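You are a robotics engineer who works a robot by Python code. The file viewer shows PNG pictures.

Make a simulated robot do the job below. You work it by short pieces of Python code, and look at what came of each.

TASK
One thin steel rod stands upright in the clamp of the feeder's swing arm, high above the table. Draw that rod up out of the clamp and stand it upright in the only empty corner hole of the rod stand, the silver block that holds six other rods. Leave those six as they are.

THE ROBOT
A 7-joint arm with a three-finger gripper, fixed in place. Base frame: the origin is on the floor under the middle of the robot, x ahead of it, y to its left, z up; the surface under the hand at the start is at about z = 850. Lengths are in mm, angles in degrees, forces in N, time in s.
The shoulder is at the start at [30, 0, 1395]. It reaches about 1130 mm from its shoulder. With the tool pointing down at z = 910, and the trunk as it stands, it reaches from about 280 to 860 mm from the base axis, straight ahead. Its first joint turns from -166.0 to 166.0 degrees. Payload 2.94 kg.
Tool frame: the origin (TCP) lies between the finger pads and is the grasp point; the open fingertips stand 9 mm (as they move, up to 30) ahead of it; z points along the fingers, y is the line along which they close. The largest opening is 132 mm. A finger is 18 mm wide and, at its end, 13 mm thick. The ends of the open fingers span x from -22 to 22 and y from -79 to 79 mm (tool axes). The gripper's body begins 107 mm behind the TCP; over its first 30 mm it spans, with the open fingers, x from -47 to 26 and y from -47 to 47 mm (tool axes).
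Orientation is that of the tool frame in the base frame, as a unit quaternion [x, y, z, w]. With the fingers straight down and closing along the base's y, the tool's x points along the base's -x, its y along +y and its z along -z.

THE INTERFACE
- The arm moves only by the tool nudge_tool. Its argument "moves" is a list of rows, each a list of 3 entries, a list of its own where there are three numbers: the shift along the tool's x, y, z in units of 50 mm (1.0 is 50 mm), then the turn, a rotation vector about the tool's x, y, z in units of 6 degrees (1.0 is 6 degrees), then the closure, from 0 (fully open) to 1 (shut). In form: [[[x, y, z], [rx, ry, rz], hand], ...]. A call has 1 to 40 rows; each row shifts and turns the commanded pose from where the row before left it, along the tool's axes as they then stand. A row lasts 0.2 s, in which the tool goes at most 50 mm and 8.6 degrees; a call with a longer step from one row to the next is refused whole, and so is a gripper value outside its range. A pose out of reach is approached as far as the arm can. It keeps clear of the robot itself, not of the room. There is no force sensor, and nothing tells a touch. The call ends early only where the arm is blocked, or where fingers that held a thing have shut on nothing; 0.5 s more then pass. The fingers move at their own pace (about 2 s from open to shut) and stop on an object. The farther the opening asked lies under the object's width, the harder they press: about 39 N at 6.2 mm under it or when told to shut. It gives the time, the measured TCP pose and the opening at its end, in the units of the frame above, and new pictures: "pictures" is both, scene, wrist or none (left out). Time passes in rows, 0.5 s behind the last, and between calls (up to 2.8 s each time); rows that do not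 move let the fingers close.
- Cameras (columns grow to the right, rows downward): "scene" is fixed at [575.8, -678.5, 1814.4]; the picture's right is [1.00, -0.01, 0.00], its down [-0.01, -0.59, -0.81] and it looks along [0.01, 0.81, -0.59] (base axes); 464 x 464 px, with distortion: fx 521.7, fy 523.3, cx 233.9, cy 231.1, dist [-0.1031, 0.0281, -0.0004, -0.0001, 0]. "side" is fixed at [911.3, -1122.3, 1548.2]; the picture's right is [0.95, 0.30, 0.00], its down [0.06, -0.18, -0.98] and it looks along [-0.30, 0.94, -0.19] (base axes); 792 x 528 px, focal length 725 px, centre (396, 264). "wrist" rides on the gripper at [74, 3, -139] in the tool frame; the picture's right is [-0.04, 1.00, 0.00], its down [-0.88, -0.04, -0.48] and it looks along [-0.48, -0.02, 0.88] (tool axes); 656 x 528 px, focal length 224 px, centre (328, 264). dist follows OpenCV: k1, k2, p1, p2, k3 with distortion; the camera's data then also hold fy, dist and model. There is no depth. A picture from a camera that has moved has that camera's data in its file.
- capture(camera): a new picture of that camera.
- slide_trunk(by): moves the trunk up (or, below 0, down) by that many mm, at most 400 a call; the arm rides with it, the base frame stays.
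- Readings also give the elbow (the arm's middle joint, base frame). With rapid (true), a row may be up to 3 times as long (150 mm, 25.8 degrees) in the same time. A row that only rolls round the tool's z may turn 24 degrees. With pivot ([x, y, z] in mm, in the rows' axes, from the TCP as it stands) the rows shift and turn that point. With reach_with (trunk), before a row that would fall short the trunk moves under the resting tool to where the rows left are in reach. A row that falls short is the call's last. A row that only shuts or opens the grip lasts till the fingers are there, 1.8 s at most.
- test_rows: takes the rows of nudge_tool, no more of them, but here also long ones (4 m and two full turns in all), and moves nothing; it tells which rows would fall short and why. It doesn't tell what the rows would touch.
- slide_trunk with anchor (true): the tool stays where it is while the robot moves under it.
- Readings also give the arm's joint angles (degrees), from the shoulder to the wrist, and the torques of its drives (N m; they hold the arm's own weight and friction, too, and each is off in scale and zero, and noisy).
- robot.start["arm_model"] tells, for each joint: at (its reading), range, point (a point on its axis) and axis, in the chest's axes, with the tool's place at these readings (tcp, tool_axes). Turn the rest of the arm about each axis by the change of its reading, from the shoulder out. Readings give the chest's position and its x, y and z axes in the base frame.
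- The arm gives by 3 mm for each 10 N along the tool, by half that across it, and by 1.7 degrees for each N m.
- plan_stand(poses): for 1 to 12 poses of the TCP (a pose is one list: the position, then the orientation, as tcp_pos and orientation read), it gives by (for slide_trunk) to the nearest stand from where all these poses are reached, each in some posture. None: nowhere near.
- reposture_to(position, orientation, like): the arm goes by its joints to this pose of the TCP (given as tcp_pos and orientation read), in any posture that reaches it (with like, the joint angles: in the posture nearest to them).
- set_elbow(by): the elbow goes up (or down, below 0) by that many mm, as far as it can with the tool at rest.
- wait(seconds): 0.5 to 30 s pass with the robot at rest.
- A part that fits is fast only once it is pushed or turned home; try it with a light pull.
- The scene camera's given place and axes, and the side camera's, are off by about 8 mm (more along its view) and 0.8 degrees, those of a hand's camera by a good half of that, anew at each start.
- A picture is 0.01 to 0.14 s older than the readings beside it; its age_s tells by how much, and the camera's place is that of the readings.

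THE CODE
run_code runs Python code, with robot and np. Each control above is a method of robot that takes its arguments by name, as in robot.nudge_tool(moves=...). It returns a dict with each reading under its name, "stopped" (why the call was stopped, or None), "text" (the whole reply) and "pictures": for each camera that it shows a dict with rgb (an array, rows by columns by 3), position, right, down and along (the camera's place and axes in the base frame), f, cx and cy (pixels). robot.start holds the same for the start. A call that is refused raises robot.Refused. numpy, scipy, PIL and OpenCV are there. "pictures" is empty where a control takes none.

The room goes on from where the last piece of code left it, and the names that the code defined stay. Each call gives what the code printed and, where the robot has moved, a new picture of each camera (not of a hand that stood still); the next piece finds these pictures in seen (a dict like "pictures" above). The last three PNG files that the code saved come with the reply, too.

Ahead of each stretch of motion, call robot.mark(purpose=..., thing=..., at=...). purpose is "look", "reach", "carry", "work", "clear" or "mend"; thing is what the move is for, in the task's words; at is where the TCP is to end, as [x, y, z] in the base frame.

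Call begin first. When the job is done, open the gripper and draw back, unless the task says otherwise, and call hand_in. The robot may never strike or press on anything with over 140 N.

Request:
begin()

```text
The code runs in /workdir/runs/start0.
clock: 0.0
tcp_pos: [496.4, -38.0, 1494.2]
orientation: [0.0, 1.0, 0.0, 0.0]
width: 132.2
joint angles: [4.8, -11.1, 25.5, 89.2, 0.0, 76.3, -4.8]
joint torques: [-0.63, -15.67, -14.63, -9.55, 0.1, -0.04, -0.01]
elbow: [80.0, -2.6, 1822.1]
trunk travel left (down, up): [-459.0, 81.0]
chest position: [4.9, 1.0, 1393.0]
chest axes: [[1.0, -0.0002, -0.0031], [0.0002, 1.0, -0.0007], [0.0031, 0.0007, 1.0]]
at 0 s; pictures: scene, wrist, side
```

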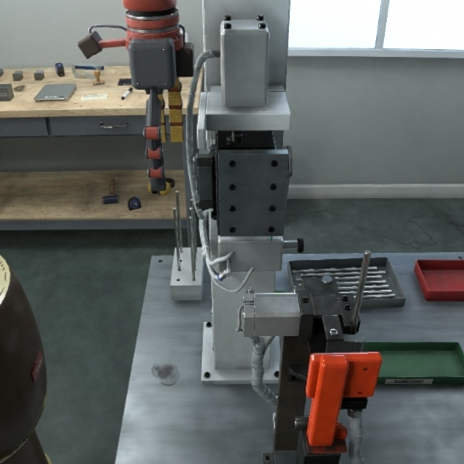

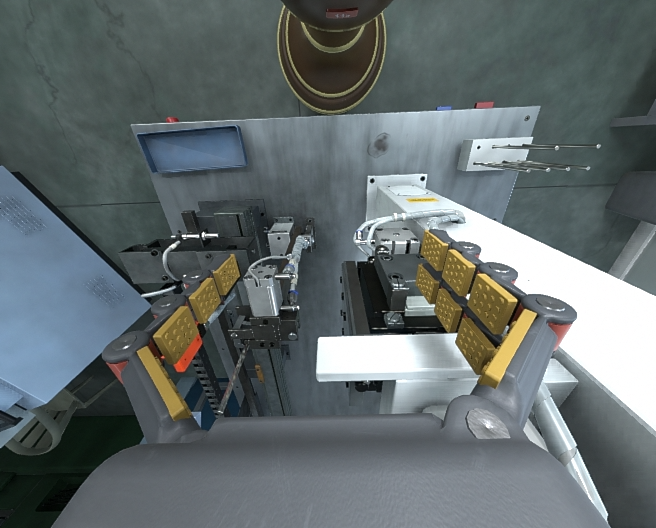

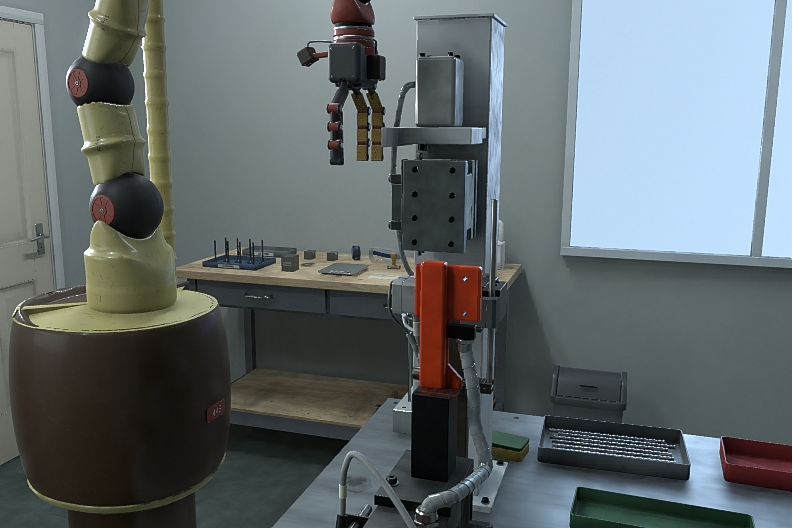

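```python
from PIL import Image
import cv2, json
S=robot.start
for k,v in S.items():
    if k!='pictures': print(k, v)
for k,p in S['pictures'].items():
    print(k,{a:b for a,b in p.items() if a!='rgb'})
def crop(p,box,scale,name):
    im=Image.fromarray(p['rgb'] if isinstance(p,dict) else p).crop(box)
    im=im.resize((im.width*scale,im.height*scale),Image.BICUBIC); im.save(name)
crop(S['pictures']['scene'],(140,150,464,464),3,'a.png')
crop(S['pictures']['side'],(340,160,560,460),4,'b.png')
crop(S['pictures']['wrist'],(440,110,620,200),6,'c.png')
```

```text
stopped None
text clock: 0.0
tcp_pos: [496.4, -38.0, 1494.2]
orientation: [0.0, 1.0, 0.0, 0.0]
width: 132.2
joint angles: [4.8, -11.1, 25.5, 89.2, 0.0, 76.3, -4.8]
joint torques: [-0.63, -15.67, -14.63, -9.55, 0.1, -0.04, -0.01]
elbow: [80.0, -2.6, 1822.1]
trunk travel left (down, up): [-459.0, 81.0]
chest position: [4.9, 1.0, 1393.0]
chest axes: [[1.0, -0.0002, -0.0031], [0.0002, 1.0, -0.0007], [0.0031, 0.0007, 1.0]]
clock 0.0
tcp_pos [496.4, -38.0, 1494.2]
orientation [0.0, 1.0, 0.0, 0.0]
width 132.2
joint angles [4.8, -11.1, 25.5, 89.2, 0.0, 76.3, -4.8]
joint torques [-0.63, -15.67, -14.63, -9.55, 0.1, -0.04, -0.01]
elbow [80.0, -2.6, 1822.1]
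trunk travel left (down, up) [-459.0, 81.0]
chest position [4.9, 1.0, 1393.0]
chest axes [[1.0, -0.0002, -0.0031], [0.0002, 1.0, -0.0007], [0.0031, 0.0007, 1.0]]
arm_model {'at': [4.83, -11.14, 25.48, 89.23, 0.01, 76.32, -4.82], 'range': [[-164.0, 164.0], [-84.0, 118.0], [-26.0, 95.0], [2.0, 147.0], [-164.0, 164.0], [-115.0, 115.0], [-172.0, 172.0]], 'point': [[26.2, -0.9, -176.8], [25.7, -1.0, 1.2], [-18.1, 2.4, 220.4], [76.6, -5.8, 427.0], [214.3, -17.4, 436.9], [486.4, -40.3, 371.8], [486.7, -40.3, 301.8]], 'axis': [[0.0031, 0.0007, -1.0], [0.0841, 0.9965, 0.001], [0.0841, 0.9965, 0.001], [0.0841, 0.9965, 0.001], [0.9694, -0.0816, -0.2317], [0.0842, 0.9964, 0.0011], [0.0051, 0.0007, -1.0]], 'slides': [False, False, False, False, False, False, False], 'tcp': [487.7, -40.1, 103.8], 'tool_axes': [[-1.0, 0.0002, -0.0051], [0.0002, 1.0, 0.0007], [0.0051, 0.0007, -1.0]]}
scene {'position': array([ 575.8, -678.5, 1814.4]), 'right': array([ 0.9999, -0.0136,  0.    ]), 'down': array([-0.008 , -0.5873, -0.8094]), 'along': array([ 0.011 ,  0.8093, -0.5873]), 'f': 521.7, 'cx': 233.9, 'cy': 231.1, 'fy': 523.3, 'dist': array([-1.031e-01,  2.810e-02, -4.000e-04, -1.000e-04,  0.000e+00]), 'model': 'radial', 'age_s': 0.028}
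wrist {'position': array([ 421.8,  -35. , 1633.6]), 'right': array([ 4.220e-02,  9.991e-01, -8.000e-04]), 'down': array([ 0.8796, -0.0368,  0.4743]), 'along': array([ 0.4738, -0.0207, -0.8804]), 'f': 224.5, 'cx': 328.0, 'cy': 264.0, 'age_s': 0.023}
side {'position': array([  911.3, -1122.3,  1548.2]), 'right': array([0.9533, 0.302 , 0.    ]), 'down': array([ 0.0573, -0.1809, -0.9818]), 'along': array([-0.2965,  0.936 , -0.1898]), 'f': 725.3, 'cx': 396.0, 'cy': 264.0, 'age_s': 0.037}
at 0 s; pictures: a.png, b.png, c.png
```

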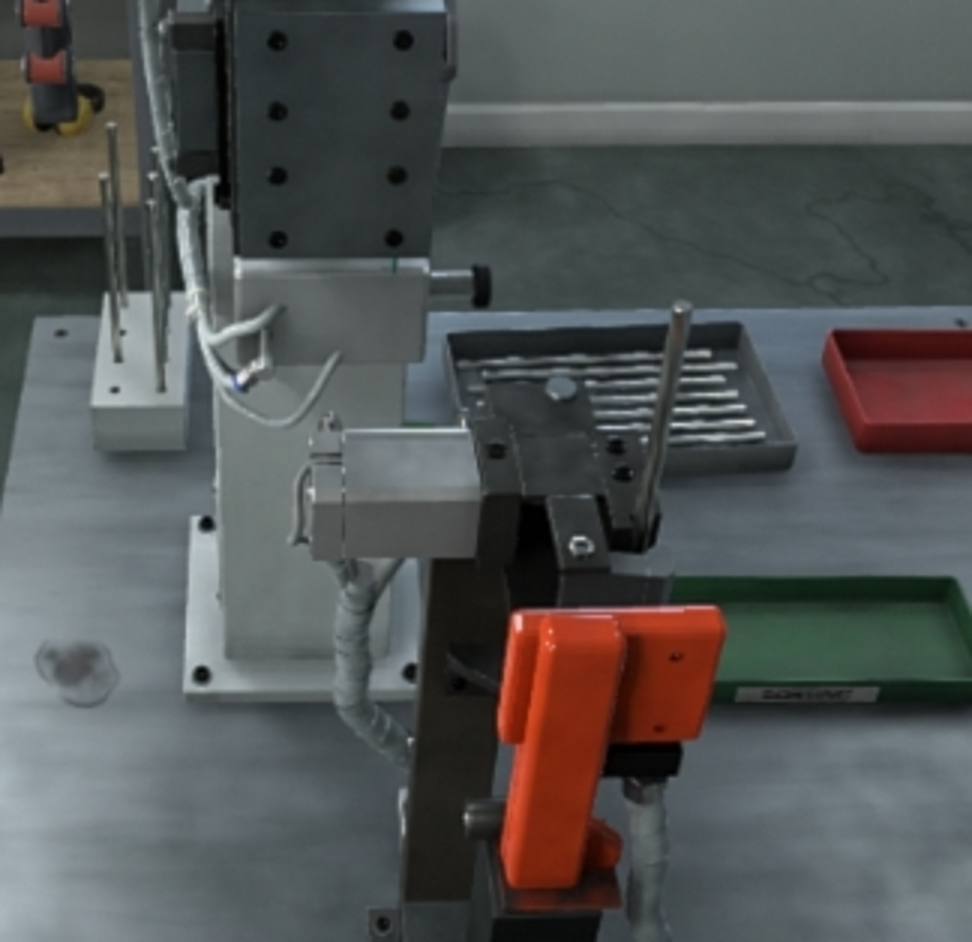

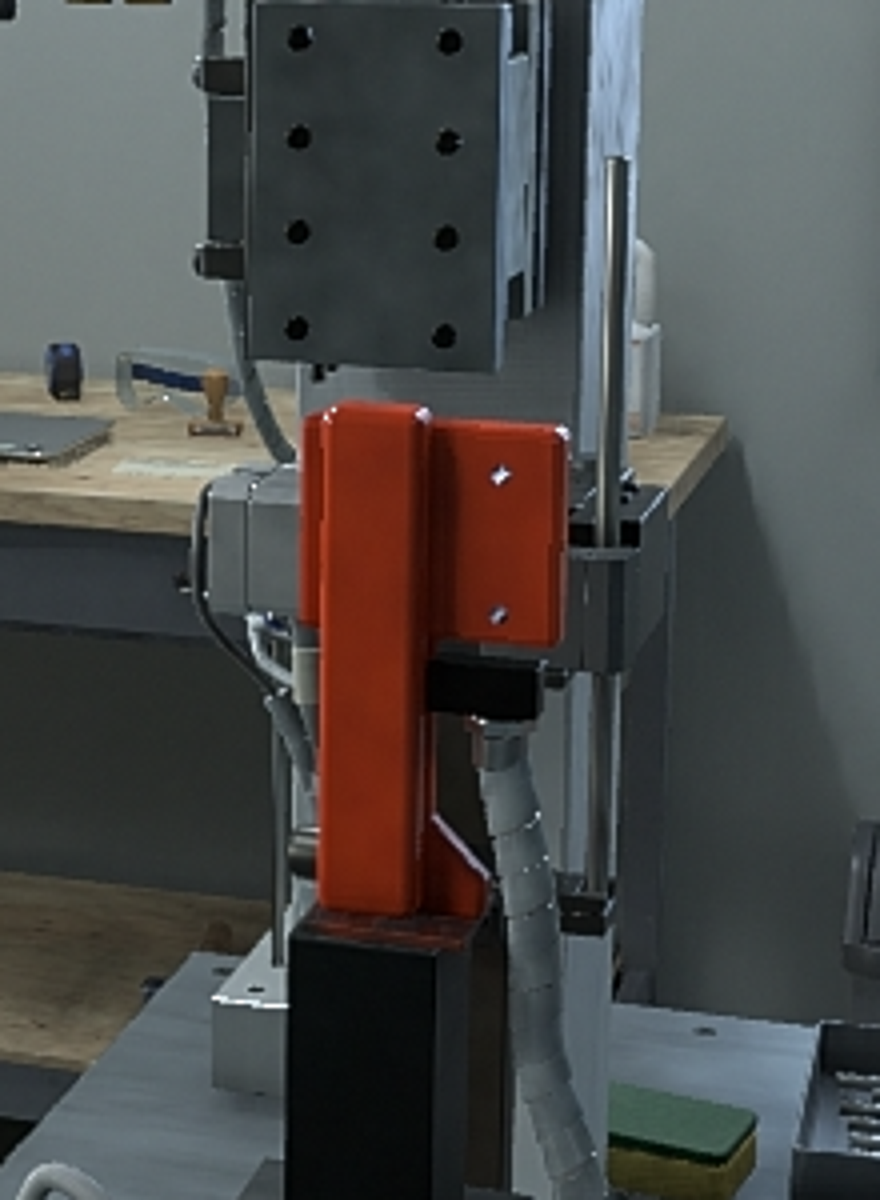

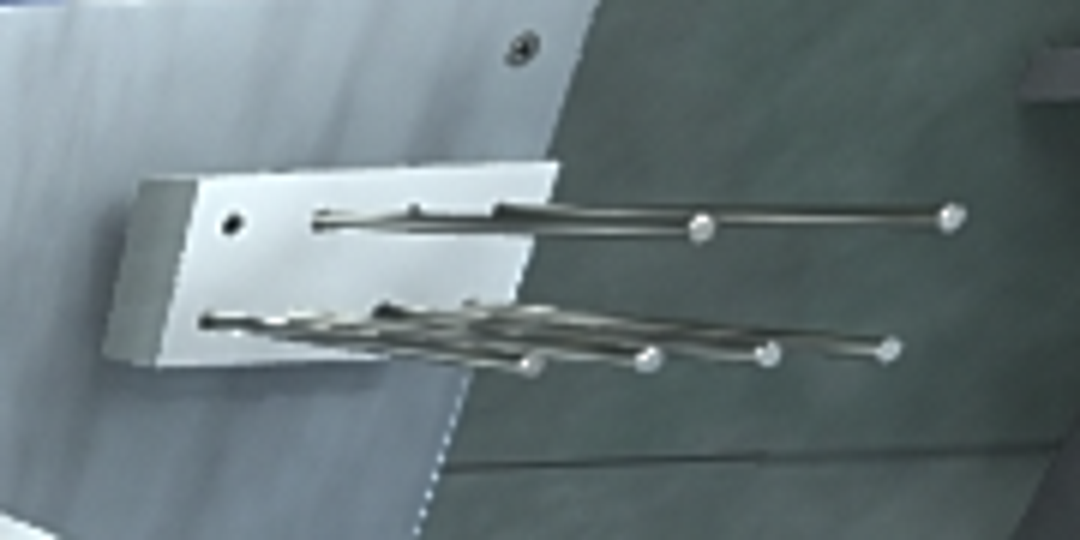

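```python
from scipy.spatial.transform import Rotation as Rot
P0=S['pictures']
def ray(p,uv):
    u,v=uv
    if 'dist' in p:
        K=np.array([[p['f'],0,p['cx']],[0,p['fy'],p['cy']],[0,0,1]])
        x,y=cv2.undistortPoints(np.array([[[u,v]]],float),K,np.array(p['dist']))[0,0]
    else:
        x=(u-p['cx'])/p['f'];y=(v-p['cy'])/p['f']
    d=x*np.array(p['right'])+y*np.array(p['down'])+np.array(p['along'])
    return np.array(p['position'],float),d/np.linalg.norm(d)
def proj(p,X):
    d=np.array(X,float)-p['position']
    x,y,z=d@p['right'],d@p['down'],d@p['along']
    x/=z;y/=z
    if 'dist' in p:
        k1,k2,p1,p2,k3=p['dist'];r2=x*x+y*y;s=1+k1*r2+k2*r2*r2
        return np.array([p['f']*(x*s+2*p1*x*y+p2*(r2+2*x*x))+p['cx'],p['fy']*(y*s+p1*(r2+2*y*y)+2*p2*x*y)+p['cy']])
    return np.array([p['f']*x+p['cx'],p['f']*y+p['cy']])
def tri(obs):
    A=np.zeros((3,3));b=np.zeros(3)
    for p,uv in obs:
        o,d=ray(p,uv);M=np.eye(3)-np.outer(d,d);A+=M;b+=M@o
    X=np.linalg.solve(A,b)
    return X.round(1),[ (proj(p,X)-uv).round(1) for p,uv in obs]
def onz(p,uv,z):
    o,d=ray(p,uv);return o+d*(z-o[2])/d[2]
sc,si,wr=P0['scene'],P0['side'],P0['wrist']
print('rod top',tri([(sc,(140+682/3,150+307/3)),(si,(340+617/4,160+158/4)),(wr,(220,412))]))
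print('rod top',tri([(sc,(140+682/3,150+307/3)),(si,(340+617/4,160+158/4))]))
print('rod clamp',tri([(sc,(140+641/3,150+535/3)),(si,(340+607/4,160+548/4)),(wr,(246,346))]))
print('hole',tri([(sc,(140+114/3,150+390/3)),(si,(340+256/4,160+989/4)),(wr,(440+232/6,110+223/6))]))
crop(wr,(150,200,330,440),5,'a.png')
crop(sc,(160,180,220,310),8,'b.png')
crop(si,(460,180,530,420),5,'c.png')
```

```text
rod top (array([ 746.2, -204.1, 1449.2]), [array([ 8. , -7.8]), array([-4.4,  3.2]), array([-1. , -4.6])])
rod top (array([ 744.4, -207.4, 1447.8]), [array([ 6.9, -5. ]), array([-6.3,  4.5])])
rod clamp (array([ 748.3, -208.2, 1325.6]), [array([ 8.4, -5.9]), array([-3.2,  0.6]), array([-1.1, -4.9])])
hole (array([446.6, 392.8, 895.8]), [array([ 2.6, -6. ]), array([-1.7,  3.5]), array([-3. , -1.5])])
at 0 s; pictures: a.png, b.png, c.png
```

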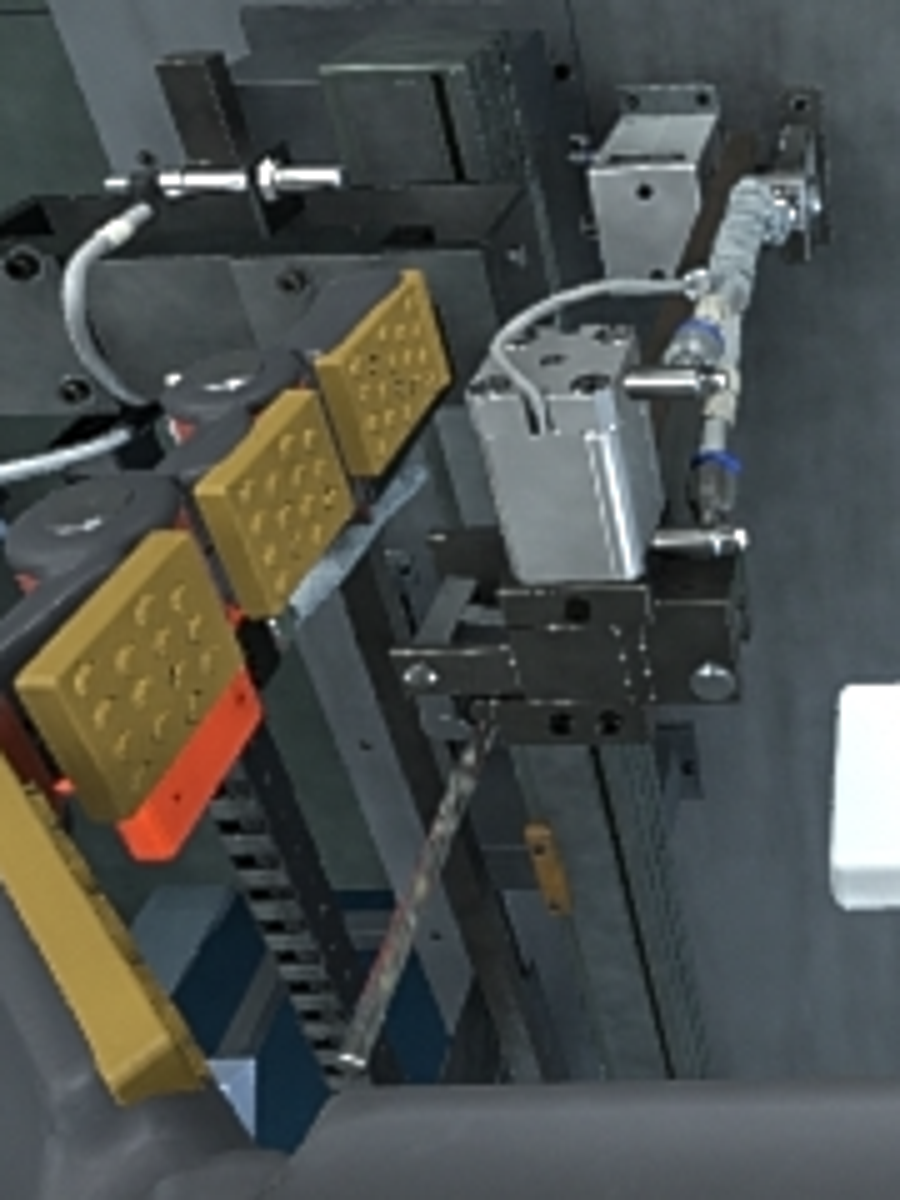

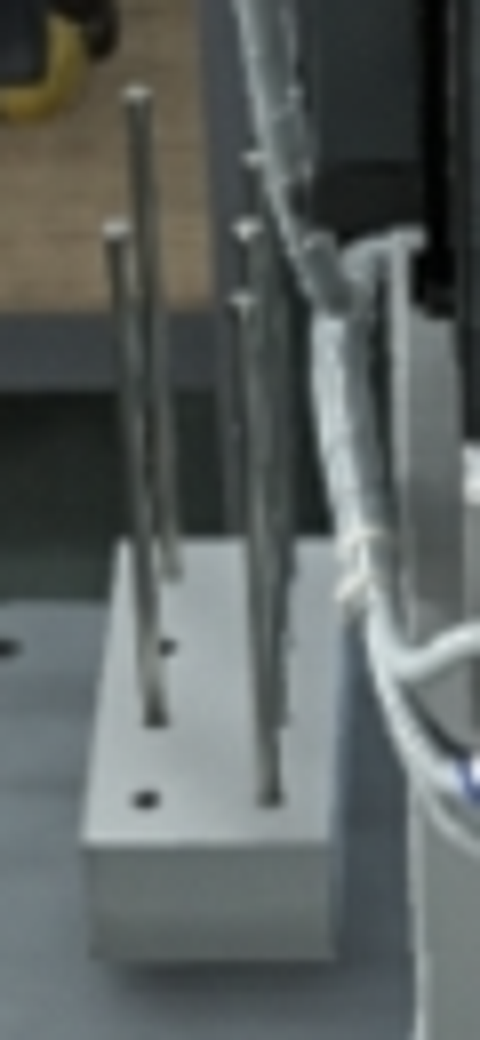

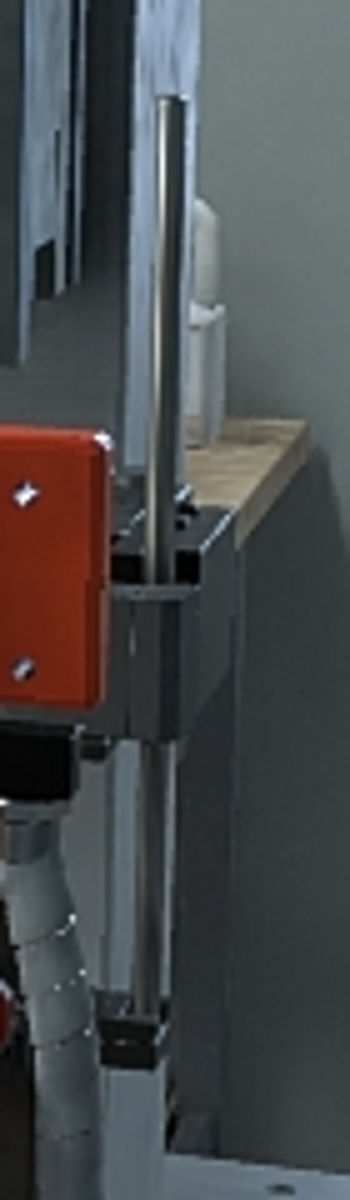

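```python
from PIL import ImageDraw
def gcrop(p,box,scale,name,step=10,pts=None,gain=1.0,gamma=1.0):
    a=p['rgb'] if isinstance(p,dict) else p
    a=(np.clip((a/255.)**gamma*gain,0,1)*255).astype(np.uint8)
    im=Image.fromarray(a).crop(box)
    im=im.resize((im.width*scale,im.height*scale),Image.BICUBIC)
    d=ImageDraw.Draw(im)
    for u in range((box[0]//step+1)*step,box[2],step):
        x=(u+0.5-box[0])*scale; d.line([(x,0),(x,8)],fill=(255,255,0)); d.text((x-8,9),str(u),fill=(255,255,0))
    for v in range((box[1]//step+1)*step,box[3],step):
        y=(v+0.5-box[1])*scale; d.line([(0,y),(8,y)],fill=(255,255,0)); d.text((10,y-5),str(v),fill=(255,255,0))
    if pts is not None:
        for q in pts:
            x=(q[0]+0.5-box[0])*scale;y=(q[1]+0.5-box[1])*scale
            d.line([(x-4,y),(x+4,y)],fill=(255,0,255));d.line([(x,y-4),(x,y+4)],fill=(255,0,255))
    im.save(name)
gcrop(wr,(330,90,620,290),4,'a.png',20)
gcrop(sc,(130,0,330,240),5,'b.png',20)
gcrop(si,(280,0,520,270),4,'c.png',20)
r=robot.capture(camera='wrist'); print(r.keys()); 
w2=r['pictures']['wrist']; print(np.std(w2['rgb'].astype(float)-wr['rgb']), w2['position'],w2['along'], r.get('clock'))
```

```text
dict_keys(['stopped', 'text', 'taken', 'pictures'])
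3.0639848568915298 [ 421.8  -35.  1633.6] [ 0.4738 -0.0207 -0.8804] None
at 0 s; pictures: a.png, b.png, c.png
```

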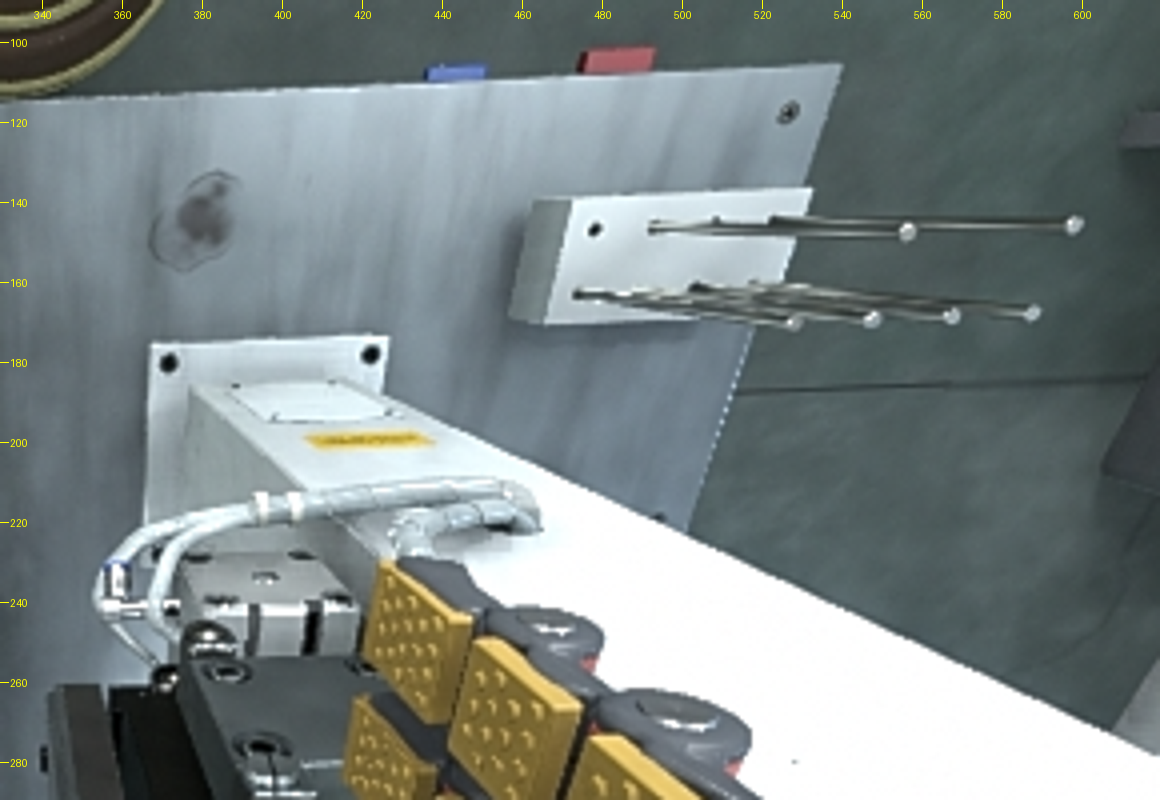

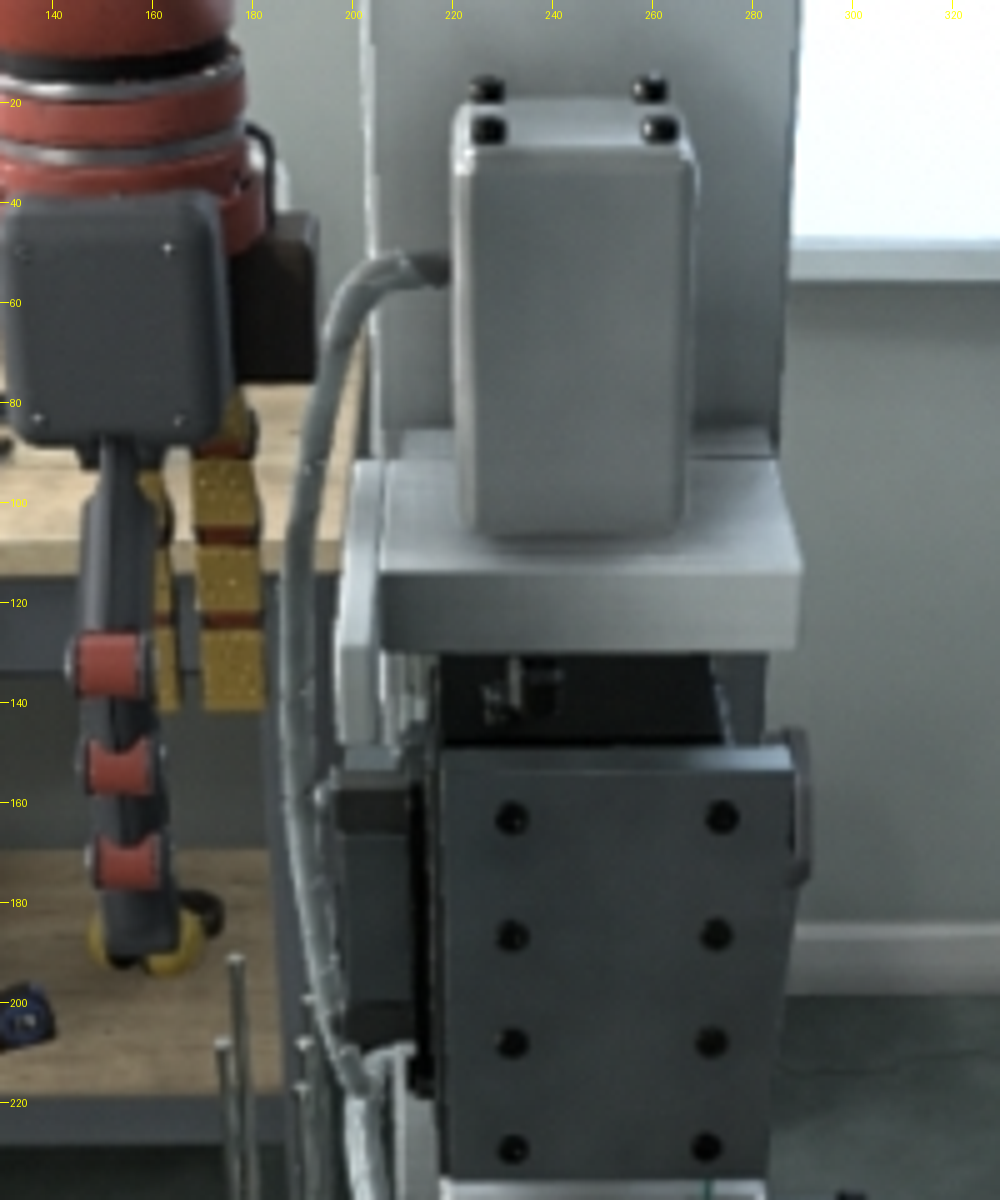

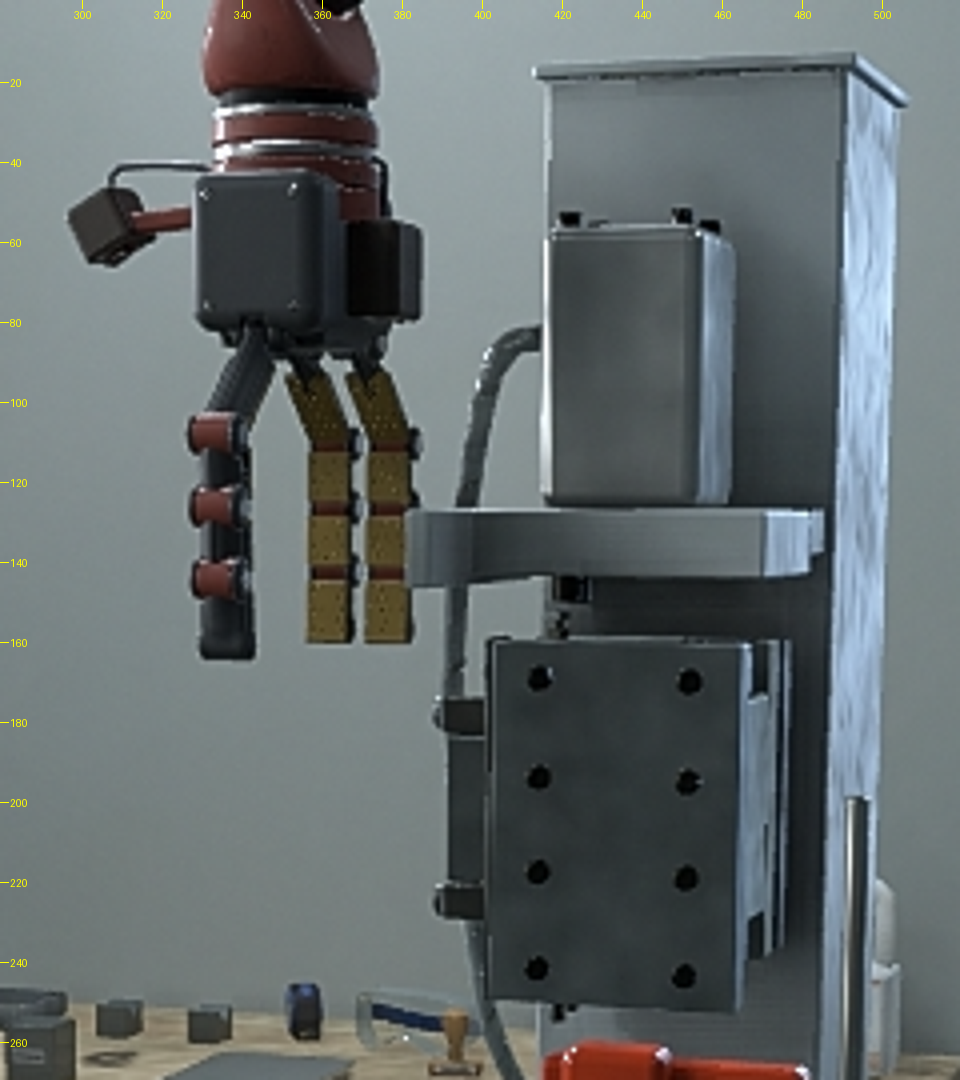

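```python
def avg(cam,n=6):
    ps=[robot.capture(camera=cam)['pictures'][cam] for i in range(n)]
    p=dict(ps[-1]); p['f32']=np.mean([q['rgb'].astype(np.float32) for q in ps],0); p['rgb']=np.clip(p['f32']+.5,0,255).astype(np.uint8); return p
sc=avg('scene');si=avg('side');wr=avg('wrist')
gcrop(sc,(140,180,300,400),5,'a.png',20)
gcrop(si,(360,370,540,528),6,'b.png',20)
gcrop(sc,(230,240,400,464),5,'c.png',20,gamma=0.7)
```

```text
at 0 s; pictures: a.png, b.png, c.png
```

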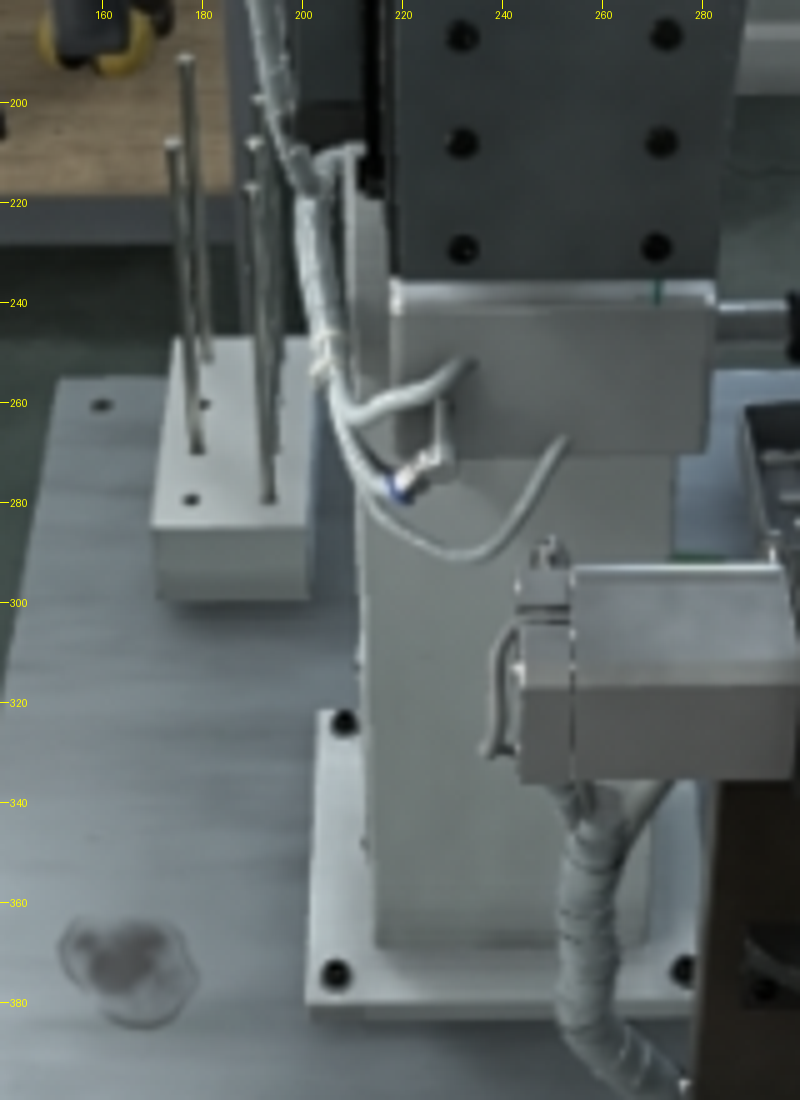

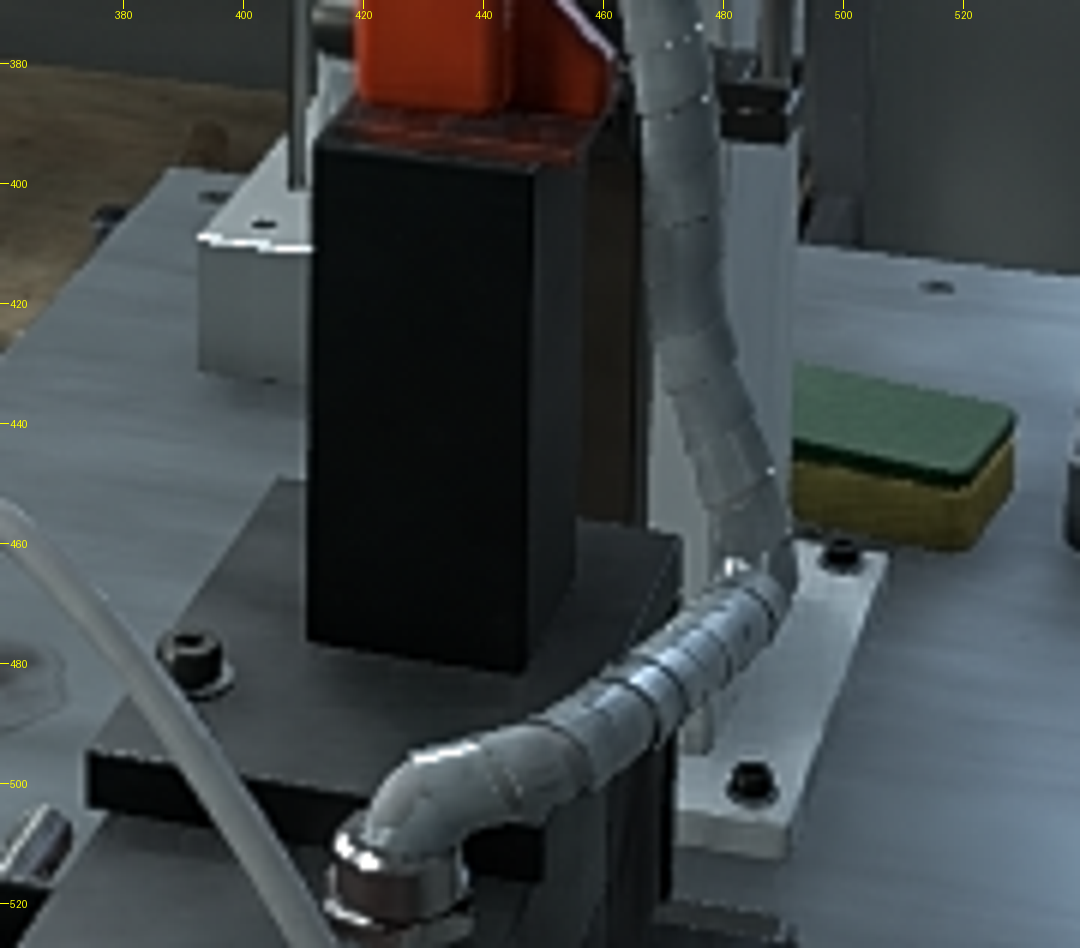

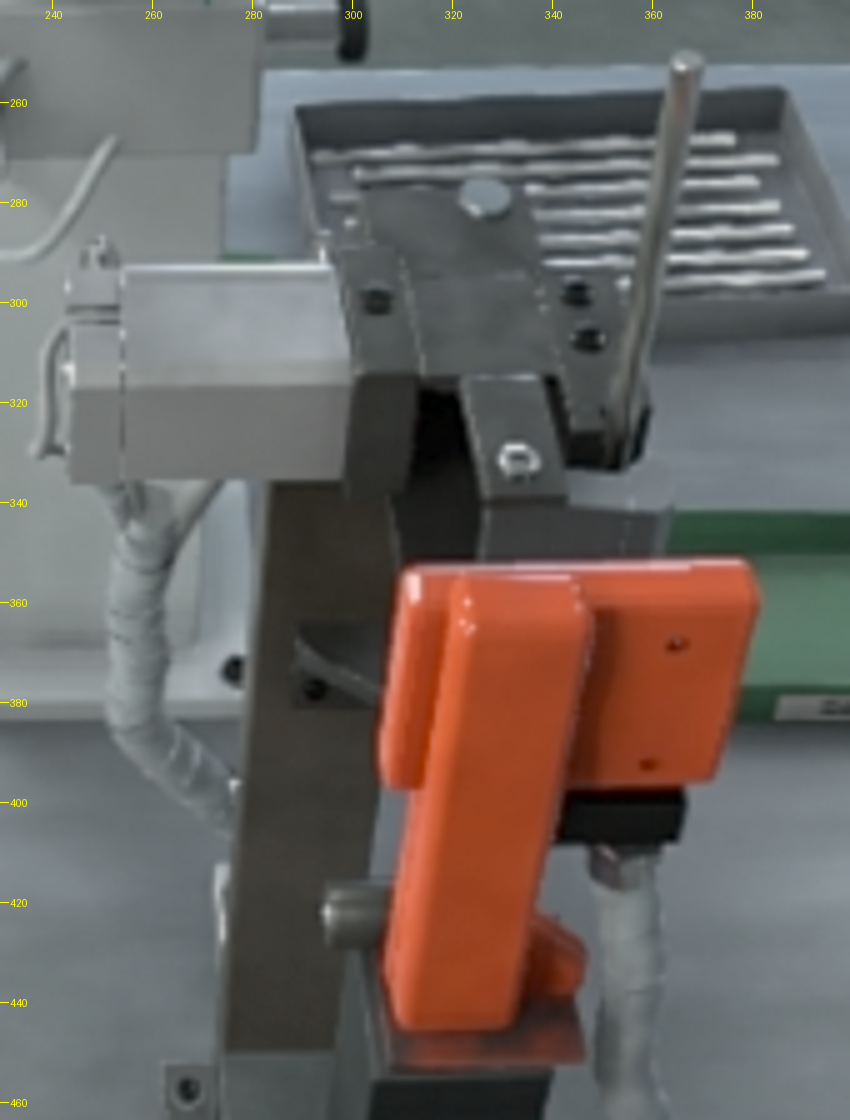

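```python
from scipy.optimize import least_squares
def C(box,s): return lambda x,y:(box[0]+x/s,box[1]+y/s)
s1=C((130,0),5); d1=C((280,0),4); w1=C((330,90),4); s2=C((140,180),5); d2=C((360,370),6); s3=C((230,240),5); w3=C((150,200),5); d3=C((340,160),4); w4=C((440,110),6)
wr['tcp']=np.array(S['tcp_pos']);wr['q']=np.array(S['orientation'])
views={'sc':('scene',sc),'si':('side',si),'w0':('wrist',wr)}
OBS={
'L1':{'sc':s1(512,818),'si':d1(540,679)},'R1':{'sc':s1(723,817),'si':d1(690,681)},
'L2':{'sc':s1(513,936),'si':d1(540,777)},'R2':{'sc':s1(716,934),'si':d1(688,782)},
'L3':{'sc':s1(513,1044),'si':d1(538,872)},'R3':{'sc':s1(711,1042),'si':d1(686,878)},
'L4':{'sc':s1(513,1149),'si':d1(537,968)},'R4':{'sc':s1(706,1147),'si':d1(684,976)},
'h1':{'sc':s1(25,251),'si':d1(205,192)},'h2':{'sc':s1(167,248),'si':d1(293,189)},'h3':{'sc':s1(38,418),'si':d1(206,305)},'h4':{'sc':s1(179,419),'si':d1(294,304)},
'fA0':{'si':d1(306,642),'w0':w1(381,562)},'fA1':{'si':d1(349,642),'w0':w1(362,645),'sc':s1(179,711)},
'fB0':{'si':d1(365,642),'w0':w1(355,697),'sc':s1(204,711)},'fB1':{'si':d1(408,642),'sc':s1(264,711)},
'hole':{'sc':s2(191.5,499.5),'si':d2(264,224),'w0':w4(232,223)},
'st0':{'sc':s2(151,527),'si':d2(197,238),'w0':w4(199,180)},
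'st0b':{'sc':s2(156,600),'si':d2(199,371),'w0':w4(141,181)},
'st1':{'sc':s2(307,526),'w0':w4(157,366)},
'st2':{'sc':s2(174,338),'w0':w4(560,161)},
'tc':{'sc':s2(57,378),'si':d2(168,168),'w0':w1(843,64)},
'ts':{'sc':s2(101,405),'si':d2(215,196),'w0':w1(789,112)},
'cs0':{'sc':s2(336,973),'w0':w1(168,362)},'cs1':{'sc':s2(344,721),'w0':w1(371,354)},
'cs2':{'sc':s2(686,968),'si':d2(751,775)},
'cp0':{'sc':s2(305,1003),'w0':w1(152,344)},'cp1':{'sc':s2(317,710),'w0':w1(389,336)},
'rt01':{'sc':s2(173,144),'w0':w4(701,227)},'rt03':{'sc':s2(186,59),'w0':w4(951,216)},
'rt10':{'sc':s2(251,187),'w0':w4(530,364)},'rt11':{'sc':s2(254,143),'w0':w4(648,358)},'rt12':{'sc':s2(258,100),'w0':w4(767,353)},
'h01':{'sc':s2(197,450),'si':d2(297,187),'w0':w4(321,218)},'h10':{'sc':s2(269,498),'w0':w4(207,321)},
'top':{'sc':s3(687,63),'si':d3(617,158),'w0':w3(351,1061)},
'b1':{'sc':s3(519,457),'w0':w3(420,677)},'b2':{'sc':s3(485,196),'w0':w3(711,680)},
'b3':{'sc':s3(377,300),'w0':w3(577,607)},'b4':{'sc':s3(577,293),'w0':w3(608,722)},'b5':{'sc':s3(589,338),'w0':w3(561,723)},
'o1':{'sc':s3(677,644),'si':d3(501,475)},'o2':{'sc':s3(649,765),'si':d3(498,615)},
}
KNOWN={'fA0':([474.4,28,1485.2],1.5),'fA1':([492.4,28,1485.2],1.5),'fB0':([500.4,28,1485.2],1.5),'fB1':([518.4,28,1485.2],1.5)}
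def corr(p,c):
    q=dict(p); Rm=np.array([p['right'],p['down'],p['along']],float).T
    u,s_,vt=np.linalg.svd(Rm);Rm=u@vt
    q['position']=np.array(p['position'])+Rm@c[:3]
    Rn=Rm@Rot.from_rotvec(np.radians(c[3:6])).as_matrix()
    q['right'],q['down'],q['along']=Rn.T
    return q
EQ=[(['hole','st0','st1','st2','h01','h10'],2,0.3),(['tc','ts','st0b'],2,0.7),(['rt01','rt03','rt10','rt11','rt12'],2,0.5),(['L1','L2','L3','L4'],0,.3),(['L1','L2','L3','L4'],1,.3),(['R1','R2','R3','R4'],0,.3),(['R1','R2','R3','R4'],1,.3),(['L1','R1'],2,.3),(['L4','R4'],2,.3),(['cs0','cs1','cs2'],2,1),(['cp0','cp1'],2,.5),(['st0','st0b'],0,.5),(['st0','st0b'],1,.5),(['b3','b4','b5'],2,.5),(['rt01','h01'],0,2),(['rt01','h01'],1,2),(['rt10','h10'],0,2),(['rt10','h10'],1,2)]
CI={'scene':0,'side':1,'wrist':2}
def BA(verbose=True):
    names=list(OBS); X0=np.array([tri([(views[v][1],uv) for v,uv in OBS[n].items()])[0] for n in names])
    wv=[v for v in views if views[v][0]=='wrist']; nc=18+6*len(wv)
    def cams(x):
        o={}
        for v,(k,p) in views.items():
            q=corr(p,x[6*CI[k]:6*CI[k]+6])
            if v in wv: i=18+6*wv.index(v); q=corr(q,x[i:i+6])
            o[v]=q
        return o
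    def res(x):
        X=dict(zip(names,x[nc:].reshape(-1,3))); cs=cams(x); r=[]
        for n in names:
            for v,uv in OBS[n].items(): r+=list((proj(cs[v],X[n])-uv)/0.4)
        r+=list(x[:18]/np.array([6,6,10,.6,.6,.6]*2+[3,3,5,.4,.4,.4]))
        r+=list(x[18:nc]/np.array([.3,.3,.3,.07,.07,.07]*len(wv)))
        for n,(k,s_) in KNOWN.items(): r+=list((X[n]-k)/s_)
        for ns,ax,s_ in EQ:
            a=np.array([X[n][ax] for n in ns]); r+=list((a-a.mean())/s_)
        return np.array(r)
    sol=least_squares(res,np.r_[np.zeros(nc),X0.ravel()],loss='soft_l1',f_scale=2,x_scale='jac')
    x=sol.x; X=dict(zip(names,x[nc:].reshape(-1,3))); cs=cams(x)
    sd=np.sqrt(np.diag(np.linalg.inv(sol.jac.T@sol.jac)))
    if verbose:
        print(x[:nc].reshape(-1,6).round(2)); print(sd[:18].reshape(3,6).round(2))
        for i,n in enumerate(names): print(n,X[n].round(1),sd[nc+3*i:nc+3*i+3].round(1),{v:(proj(cs[v],X[n])-uv).round(1).tolist() for v,uv in OBS[n].items()})
    return x[:18].reshape(3,6),X,cs
np.set_printoptions(suppress=True,linewidth=150)
CC,X,cs=BA()
```

```text
[[ 6.21 -4.73 -9.76  0.78  0.15  0.16]
 [-2.75  3.87  4.97  0.1   0.01 -0.25]
 [-0.03 -2.83  2.57 -0.03 -0.02 -0.09]
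 [-0.   -0.03  0.01 -0.   -0.   -0.  ]]
[[2.76 2.82 5.7  0.2  0.19 0.19]
 [4.25 3.83 8.68 0.18 0.2  0.18]
 [1.36 0.98 2.   0.18 0.25 0.21]]
L1 [ 591.   -23.4 1475.3] [1.1 1.6 1. ] {'sc': [0.0, 0.1], 'si': [0.0, -0.2]}
R1 [ 650.9  -23.5 1475.4] [1.4 1.6 1. ] {'sc': [-0.1, -0.1], 'si': [-0.0, 0.2]}
L2 [ 591.1  -23.4 1436.7] [1.1 1.6 1.1] {'sc': [-0.0, -0.0], 'si': [-0.1, 0.0]}
R2 [ 650.9  -23.5 1436.8] [1.4 1.6 1.1] {'sc': [0.1, 0.0], 'si': [-0.1, -0.0]}
L3 [ 591.1  -23.4 1399.2] [1.1 1.6 1.2] {'sc': [-0.0, 0.0], 'si': [0.1, -0.0]}
R3 [ 650.9  -23.5 1399.4] [1.4 1.6 1.3] {'sc': [0.1, -0.0], 'si': [-0.0, 0.0]}
L4 [ 591.   -23.4 1360.8] [1.1 1.6 1.4] {'sc': [-0.0, 0.0], 'si': [0.1, -0.0]}
R4 [ 650.9  -23.5 1360.8] [1.4 1.6 1.4] {'sc': [0.0, 0.0], 'si': [0.0, -0.0]}
h1 [ 479.6  -87.5 1655.2] [1.2 2.6 1.5] {'sc': [-0.3, 0.2], 'si': [0.4, -0.2]}
h2 [ 512.2  -85.  1655. ] [1.2 2.5 1.5] {'sc': [0.2, -0.2], 'si': [-0.4, 0.2]}
h3 [ 478.2  -84.4 1614.9] [1.2 2.4 1.4] {'sc': [-0.3, 0.2], 'si': [0.4, -0.2]}
h4 [ 512.   -83.7 1614.3] [1.1 2.3 1.3] {'sc': [0.2, -0.1], 'si': [-0.3, 0.1]}
fA0 [ 475.1   28.3 1485.4] [0.9 0.9 0.9] {'si': [0.6, -0.3], 'w0': [-0.1, -0.3]}
fA1 [ 491.7   28.1 1484.7] [0.8 0.9 0.9] {'si': [-0.9, 0.3], 'w0': [0.2, 0.7], 'sc': [-0.4, 0.4]}
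fB0 [ 500.7   27.6 1485.8] [0.8 0.9 0.9] {'si': [0.1, -0.2], 'w0': [-0.1, -0.4], 'sc': [0.6, -0.2]}
fB1 [ 518.3   28.1 1485.3] [0.9 1.3 0.9] {'si': [-0.5, 0.2], 'sc': [0.4, -0.2]}
hole [449.  395.5 903.1] [2.4 4.8 4.9] {'sc': [-0.1, 0.1], 'si': [0.1, 0.1], 'w0': [0.1, 0.0]}
st0 [429.1 374.6 903.1] [2.5 4.7 4.9] {'sc': [0.1, -0.2], 'si': [0.3, 0.1], 'w0': [0.1, -0.4]}
st0b [429.1 374.8 849.1] [2.5 4.7 5.5] {'sc': [0.5, 0.1], 'si': [-0.1, 0.0], 'w0': [-0.2, -0.3]}
st1 [512.1 374.7 903. ] [2.4 4.7 4.9] {'sc': [-0.2, -0.3], 'w0': [-0.2, 0.1]}
st2 [429.  541.5 903.1] [2.9 6.2 4.9] {'sc': [0.0, 0.0], 'w0': [0.0, -0.0]}
tc [351.7 574.6 848.7] [3.2 6.8 5.6] {'sc': [0.1, -0.0], 'si': [0.2, -0.3], 'w0': [-0.2, -0.4]}
ts [380.6 548.  848.8] [3.1 6.5 5.6] {'sc': [-0.1, -0.1], 'si': [-0.1, -0.0], 'w0': [-0.0, 0.1]}
cs0 [533.  100.3 869.1] [2.2 3.1 4.9] {'sc': [-0.2, 0.0], 'w0': [0.0, 0.2]}
cs1 [533.4 261.8 869.1] [2.3 3.9 5. ] {'sc': [-0.2, 0.0], 'w0': [0.0, 0.2]}
cs2 [694.9 100.4 869.3] [2.5 3.5 4.9] {'sc': [0.1, -0.1], 'si': [-0.1, 0.1]}
cp0 [519.2  87.7 863.6] [2.2 3.  5.1] {'sc': [-0.1, 0.0], 'w0': [0.0, 0.1]}
cp1 [519.9 275.6 863.6] [2.4 4.  5.1] {'sc': [0.2, -0.1], 'w0': [-0.1, -0.2]}
rt01 [ 449.1  438.2 1104.5] [2.2 5.2 3.7] {'sc': [-0.2, -0.1], 'w0': [-0.0, 0.1]}
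rt03 [ 449.3  522.8 1104.4] [2.4 6.3 3.8] {'sc': [-0.3, -0.2], 'w0': [-0.0, 0.2]}
rt10 [ 491.4  396.2 1104.6] [2.  4.8 3.7] {'sc': [-0.0, 0.3], 'w0': [0.1, 0.1]}
rt11 [ 490.9  437.7 1104.5] [2.1 5.3 3.8] {'sc': [0.0, 0.0], 'w0': [0.0, -0.0]}
rt12 [ 490.9  479.6 1104.5] [2.2 5.7 3.8] {'sc': [0.0, -0.1], 'w0': [-0.0, -0.0]}
h01 [449.2 437.6 903. ] [2.5 5.2 4.9] {'sc': [-0.1, 0.2], 'si': [-0.1, -0.1], 'w0': [0.1, 0.3]}
h10 [491.7 395.4 903.1] [2.4 4.8 4.9] {'sc': [0.1, 0.3], 'w0': [0.3, -0.1]}
top [ 747.8 -201.  1450.8] [2.1 2.3 1.3] {'sc': [0.1, -0.2], 'si': [0.0, 0.0], 'w0': [-0.1, -0.2]}
b1 [ 717.9 -216.9 1336. ] [2.  2.4 1.8] {'sc': [0.0, -0.0], 'w0': [-0.0, -0.0]}
b2 [ 725.8 -112.7 1334.5] [2.  1.9 1.7] {'sc': [-0.2, 0.2], 'w0': [0.1, 0.3]}
b3 [ 689.1 -155.3 1334.2] [1.8 2.  1.7] {'sc': [-0.1, 0.1], 'w0': [0.1, 0.1]}
b4 [ 745.2 -153.7 1334.1] [2.1 2.1 1.7] {'sc': [0.0, -0.0], 'w0': [0.0, -0.0]}
b5 [ 745.2 -171.4 1334.1] [2.1 2.2 1.7] {'sc': [0.0, -0.1], 'w0': [-0.1, -0.0]}
o1 [ 734.8 -305.5 1367.8] [2.2 3.  1.8] {'sc': [-0.1, 0.1], 'si': [0.1, -0.1]}
o2 [ 734.8 -306.  1325.7] [2.2 3.1 2. ] {'sc': [0.0, -0.0], 'si': [-0.0, 0.0]}
at 0 s; pictures: none, as the robot has not moved
```

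```python
def ony(p,uv,y):
    o,d=ray(p,uv);return (o+d*(y-o[1])/d[1]).round(1)
d4=C((460,180),5)
for n,uv in [('topL',d4(158,97)),('topR',d4(186,97)),('clamp top',d4(158,586)),('clamp bot',d4(154,742)),('rod bot',d4(147,1016))]: print(n,ony(cs['si'],uv,-201))
print('orange top R',tri([(cs['sc'],s3(748,566)),(cs['si'],d3(562,428))]))
print('orange top L',tri([(cs['sc'],s3(408,572)),(cs['si'],d3(305,416))]))
print('white bar end top',tri([(cs['sc'],s1(340,647)),(cs['si'],d1(408,510)),(cs['w0'],(318,338))]))
print('shelf R',tri([(cs['sc'],s1(802,568)),(cs['si'],d1(764,511))]))
print('dark side box',tri([(cs['sc'],s1(334,790)),(cs['si'],d1(442,700))]))
print('col top', ony(cs['si'],d1(533,70),115),ony(cs['si'],d1(853,58),115))
print('col base',onz(cs['sc'],s2(376,946),863.6),onz(cs['sc'],s2(648,942),863.6),onz(cs['w0'],w1(189,385),863.6),onz(cs['w0'],w1(343,380),863.6))
print('cable tie',tri([(cs['sc'],s2(322,368)),(cs['w0'],w1(262,508))]))
print('cable top',tri([(cs['sc'],s1(335,300)),(cs['si'],d1(490,360)),(cs['w0'],w1(520,492))]))
print('cyl',tri([(cs['sc'],s3(72,384)),(cs['w0'],w3(468,398))]))
def toolR(yaw,tilt):
    y,t=np.radians(yaw),np.radians(tilt)
    z=np.array([np.cos(y)*np.cos(t),np.sin(y)*np.cos(t),-np.sin(t)])
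    x=np.array([np.cos(y)*np.sin(t),np.sin(y)*np.sin(t),np.cos(t)])
    return np.array([x,np.cross(z,x),z]).T
FL=np.diag([-1,-1,1.])
def Q(R): return Rot.from_matrix(R).as_quat().tolist()
for flip in (0,1):
  for tilt in (0,15,30,45):
    f=FL if flip else np.eye(3)
    a=[[748,-201,1410]+Q(toolR(-15,tilt)@f),[748,-201,1570]+Q(toolR(-15,tilt)@f)]
    b=[[449,395,1130]+Q(toolR(45,tilt)@f),[449,395,1060]+Q(toolR(45,tilt)@f)]
    print(flip,tilt,[robot.plan_stand(poses=p)['text'] for p in (a,b,a+b)])
```

```text
topL [ 744.3 -201.  1450.8]
topR [ 751.5 -201.  1451.1]
clamp top [ 748.1 -201.  1322.9]
clamp bot [ 748.3 -201.  1280.7]
rod bot [ 748.6 -201.  1204.7]
orange top R (array([ 750.8, -295.2, 1381.1]), [array([-0.4,  0.3]), array([ 0.4, -0.2])])
orange top L (array([ 673.4, -294.6, 1380.2]), [array([-1.2,  0.8]), array([ 1.2, -0.6])])
white bar end top (array([ 539.8,  -43.5, 1533.8]), [array([-4. ,  2.5]), array([-2.2,  3.9]), array([ 4.6, 20.4])])
shelf R (array([ 672.8,    2.4, 1539.8]), [array([ 0.1, -0.1]), array([-0.1,  0.1])])
dark side box (array([ 537.8,   18. , 1463.2]), [array([-0.3,  0.2]), array([ 0.3, -0.2])])
col top [ 545.5  115.  1722.6] [ 682.1  115.  1722.1]
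col base [551.44975046 120.56928132 863.6       ] [678.75510697 120.50742509 863.6       ] [551.59534738 119.19148593 863.6       ] [552.77546142 244.20745431 863.6       ]
cable tie (array([ 541.1,   79.8, 1236.2]), [array([ 0.4, -0.3]), array([-0.2, -0.5])])
cable top (array([ 512.4,   27.2, 1586.9]), [array([-22. ,  15.6]), array([-24.6,   7.9]), array([ 52.6, 213.8])])
cyl (array([ 605.4, -178. , 1327.2]), [array([ 0.7, -0.4]), array([-0.3, -0.6])])
0 0 ['by: -200.0', 'by: None', 'by: None']
0 15 ['by: 0.0', 'by: -300.0', 'by: None']
0 30 ['by: 0.0', 'by: -200.0', 'by: None']
0 45 ['by: None', 'by: -100.0', 'by: None']
1 0 ['by: 0.0', 'by: 0.0', 'by: 0.0']
1 15 ['by: 0.0', 'by: 0.0', 'by: 0.0']
1 30 ['by: 0.0', 'by: 0.0', 'by: 0.0']
1 45 ['by: 0.0', 'by: 0.0', 'by: 0.0']
at 0 s; pictures: scene, wrist, side
```

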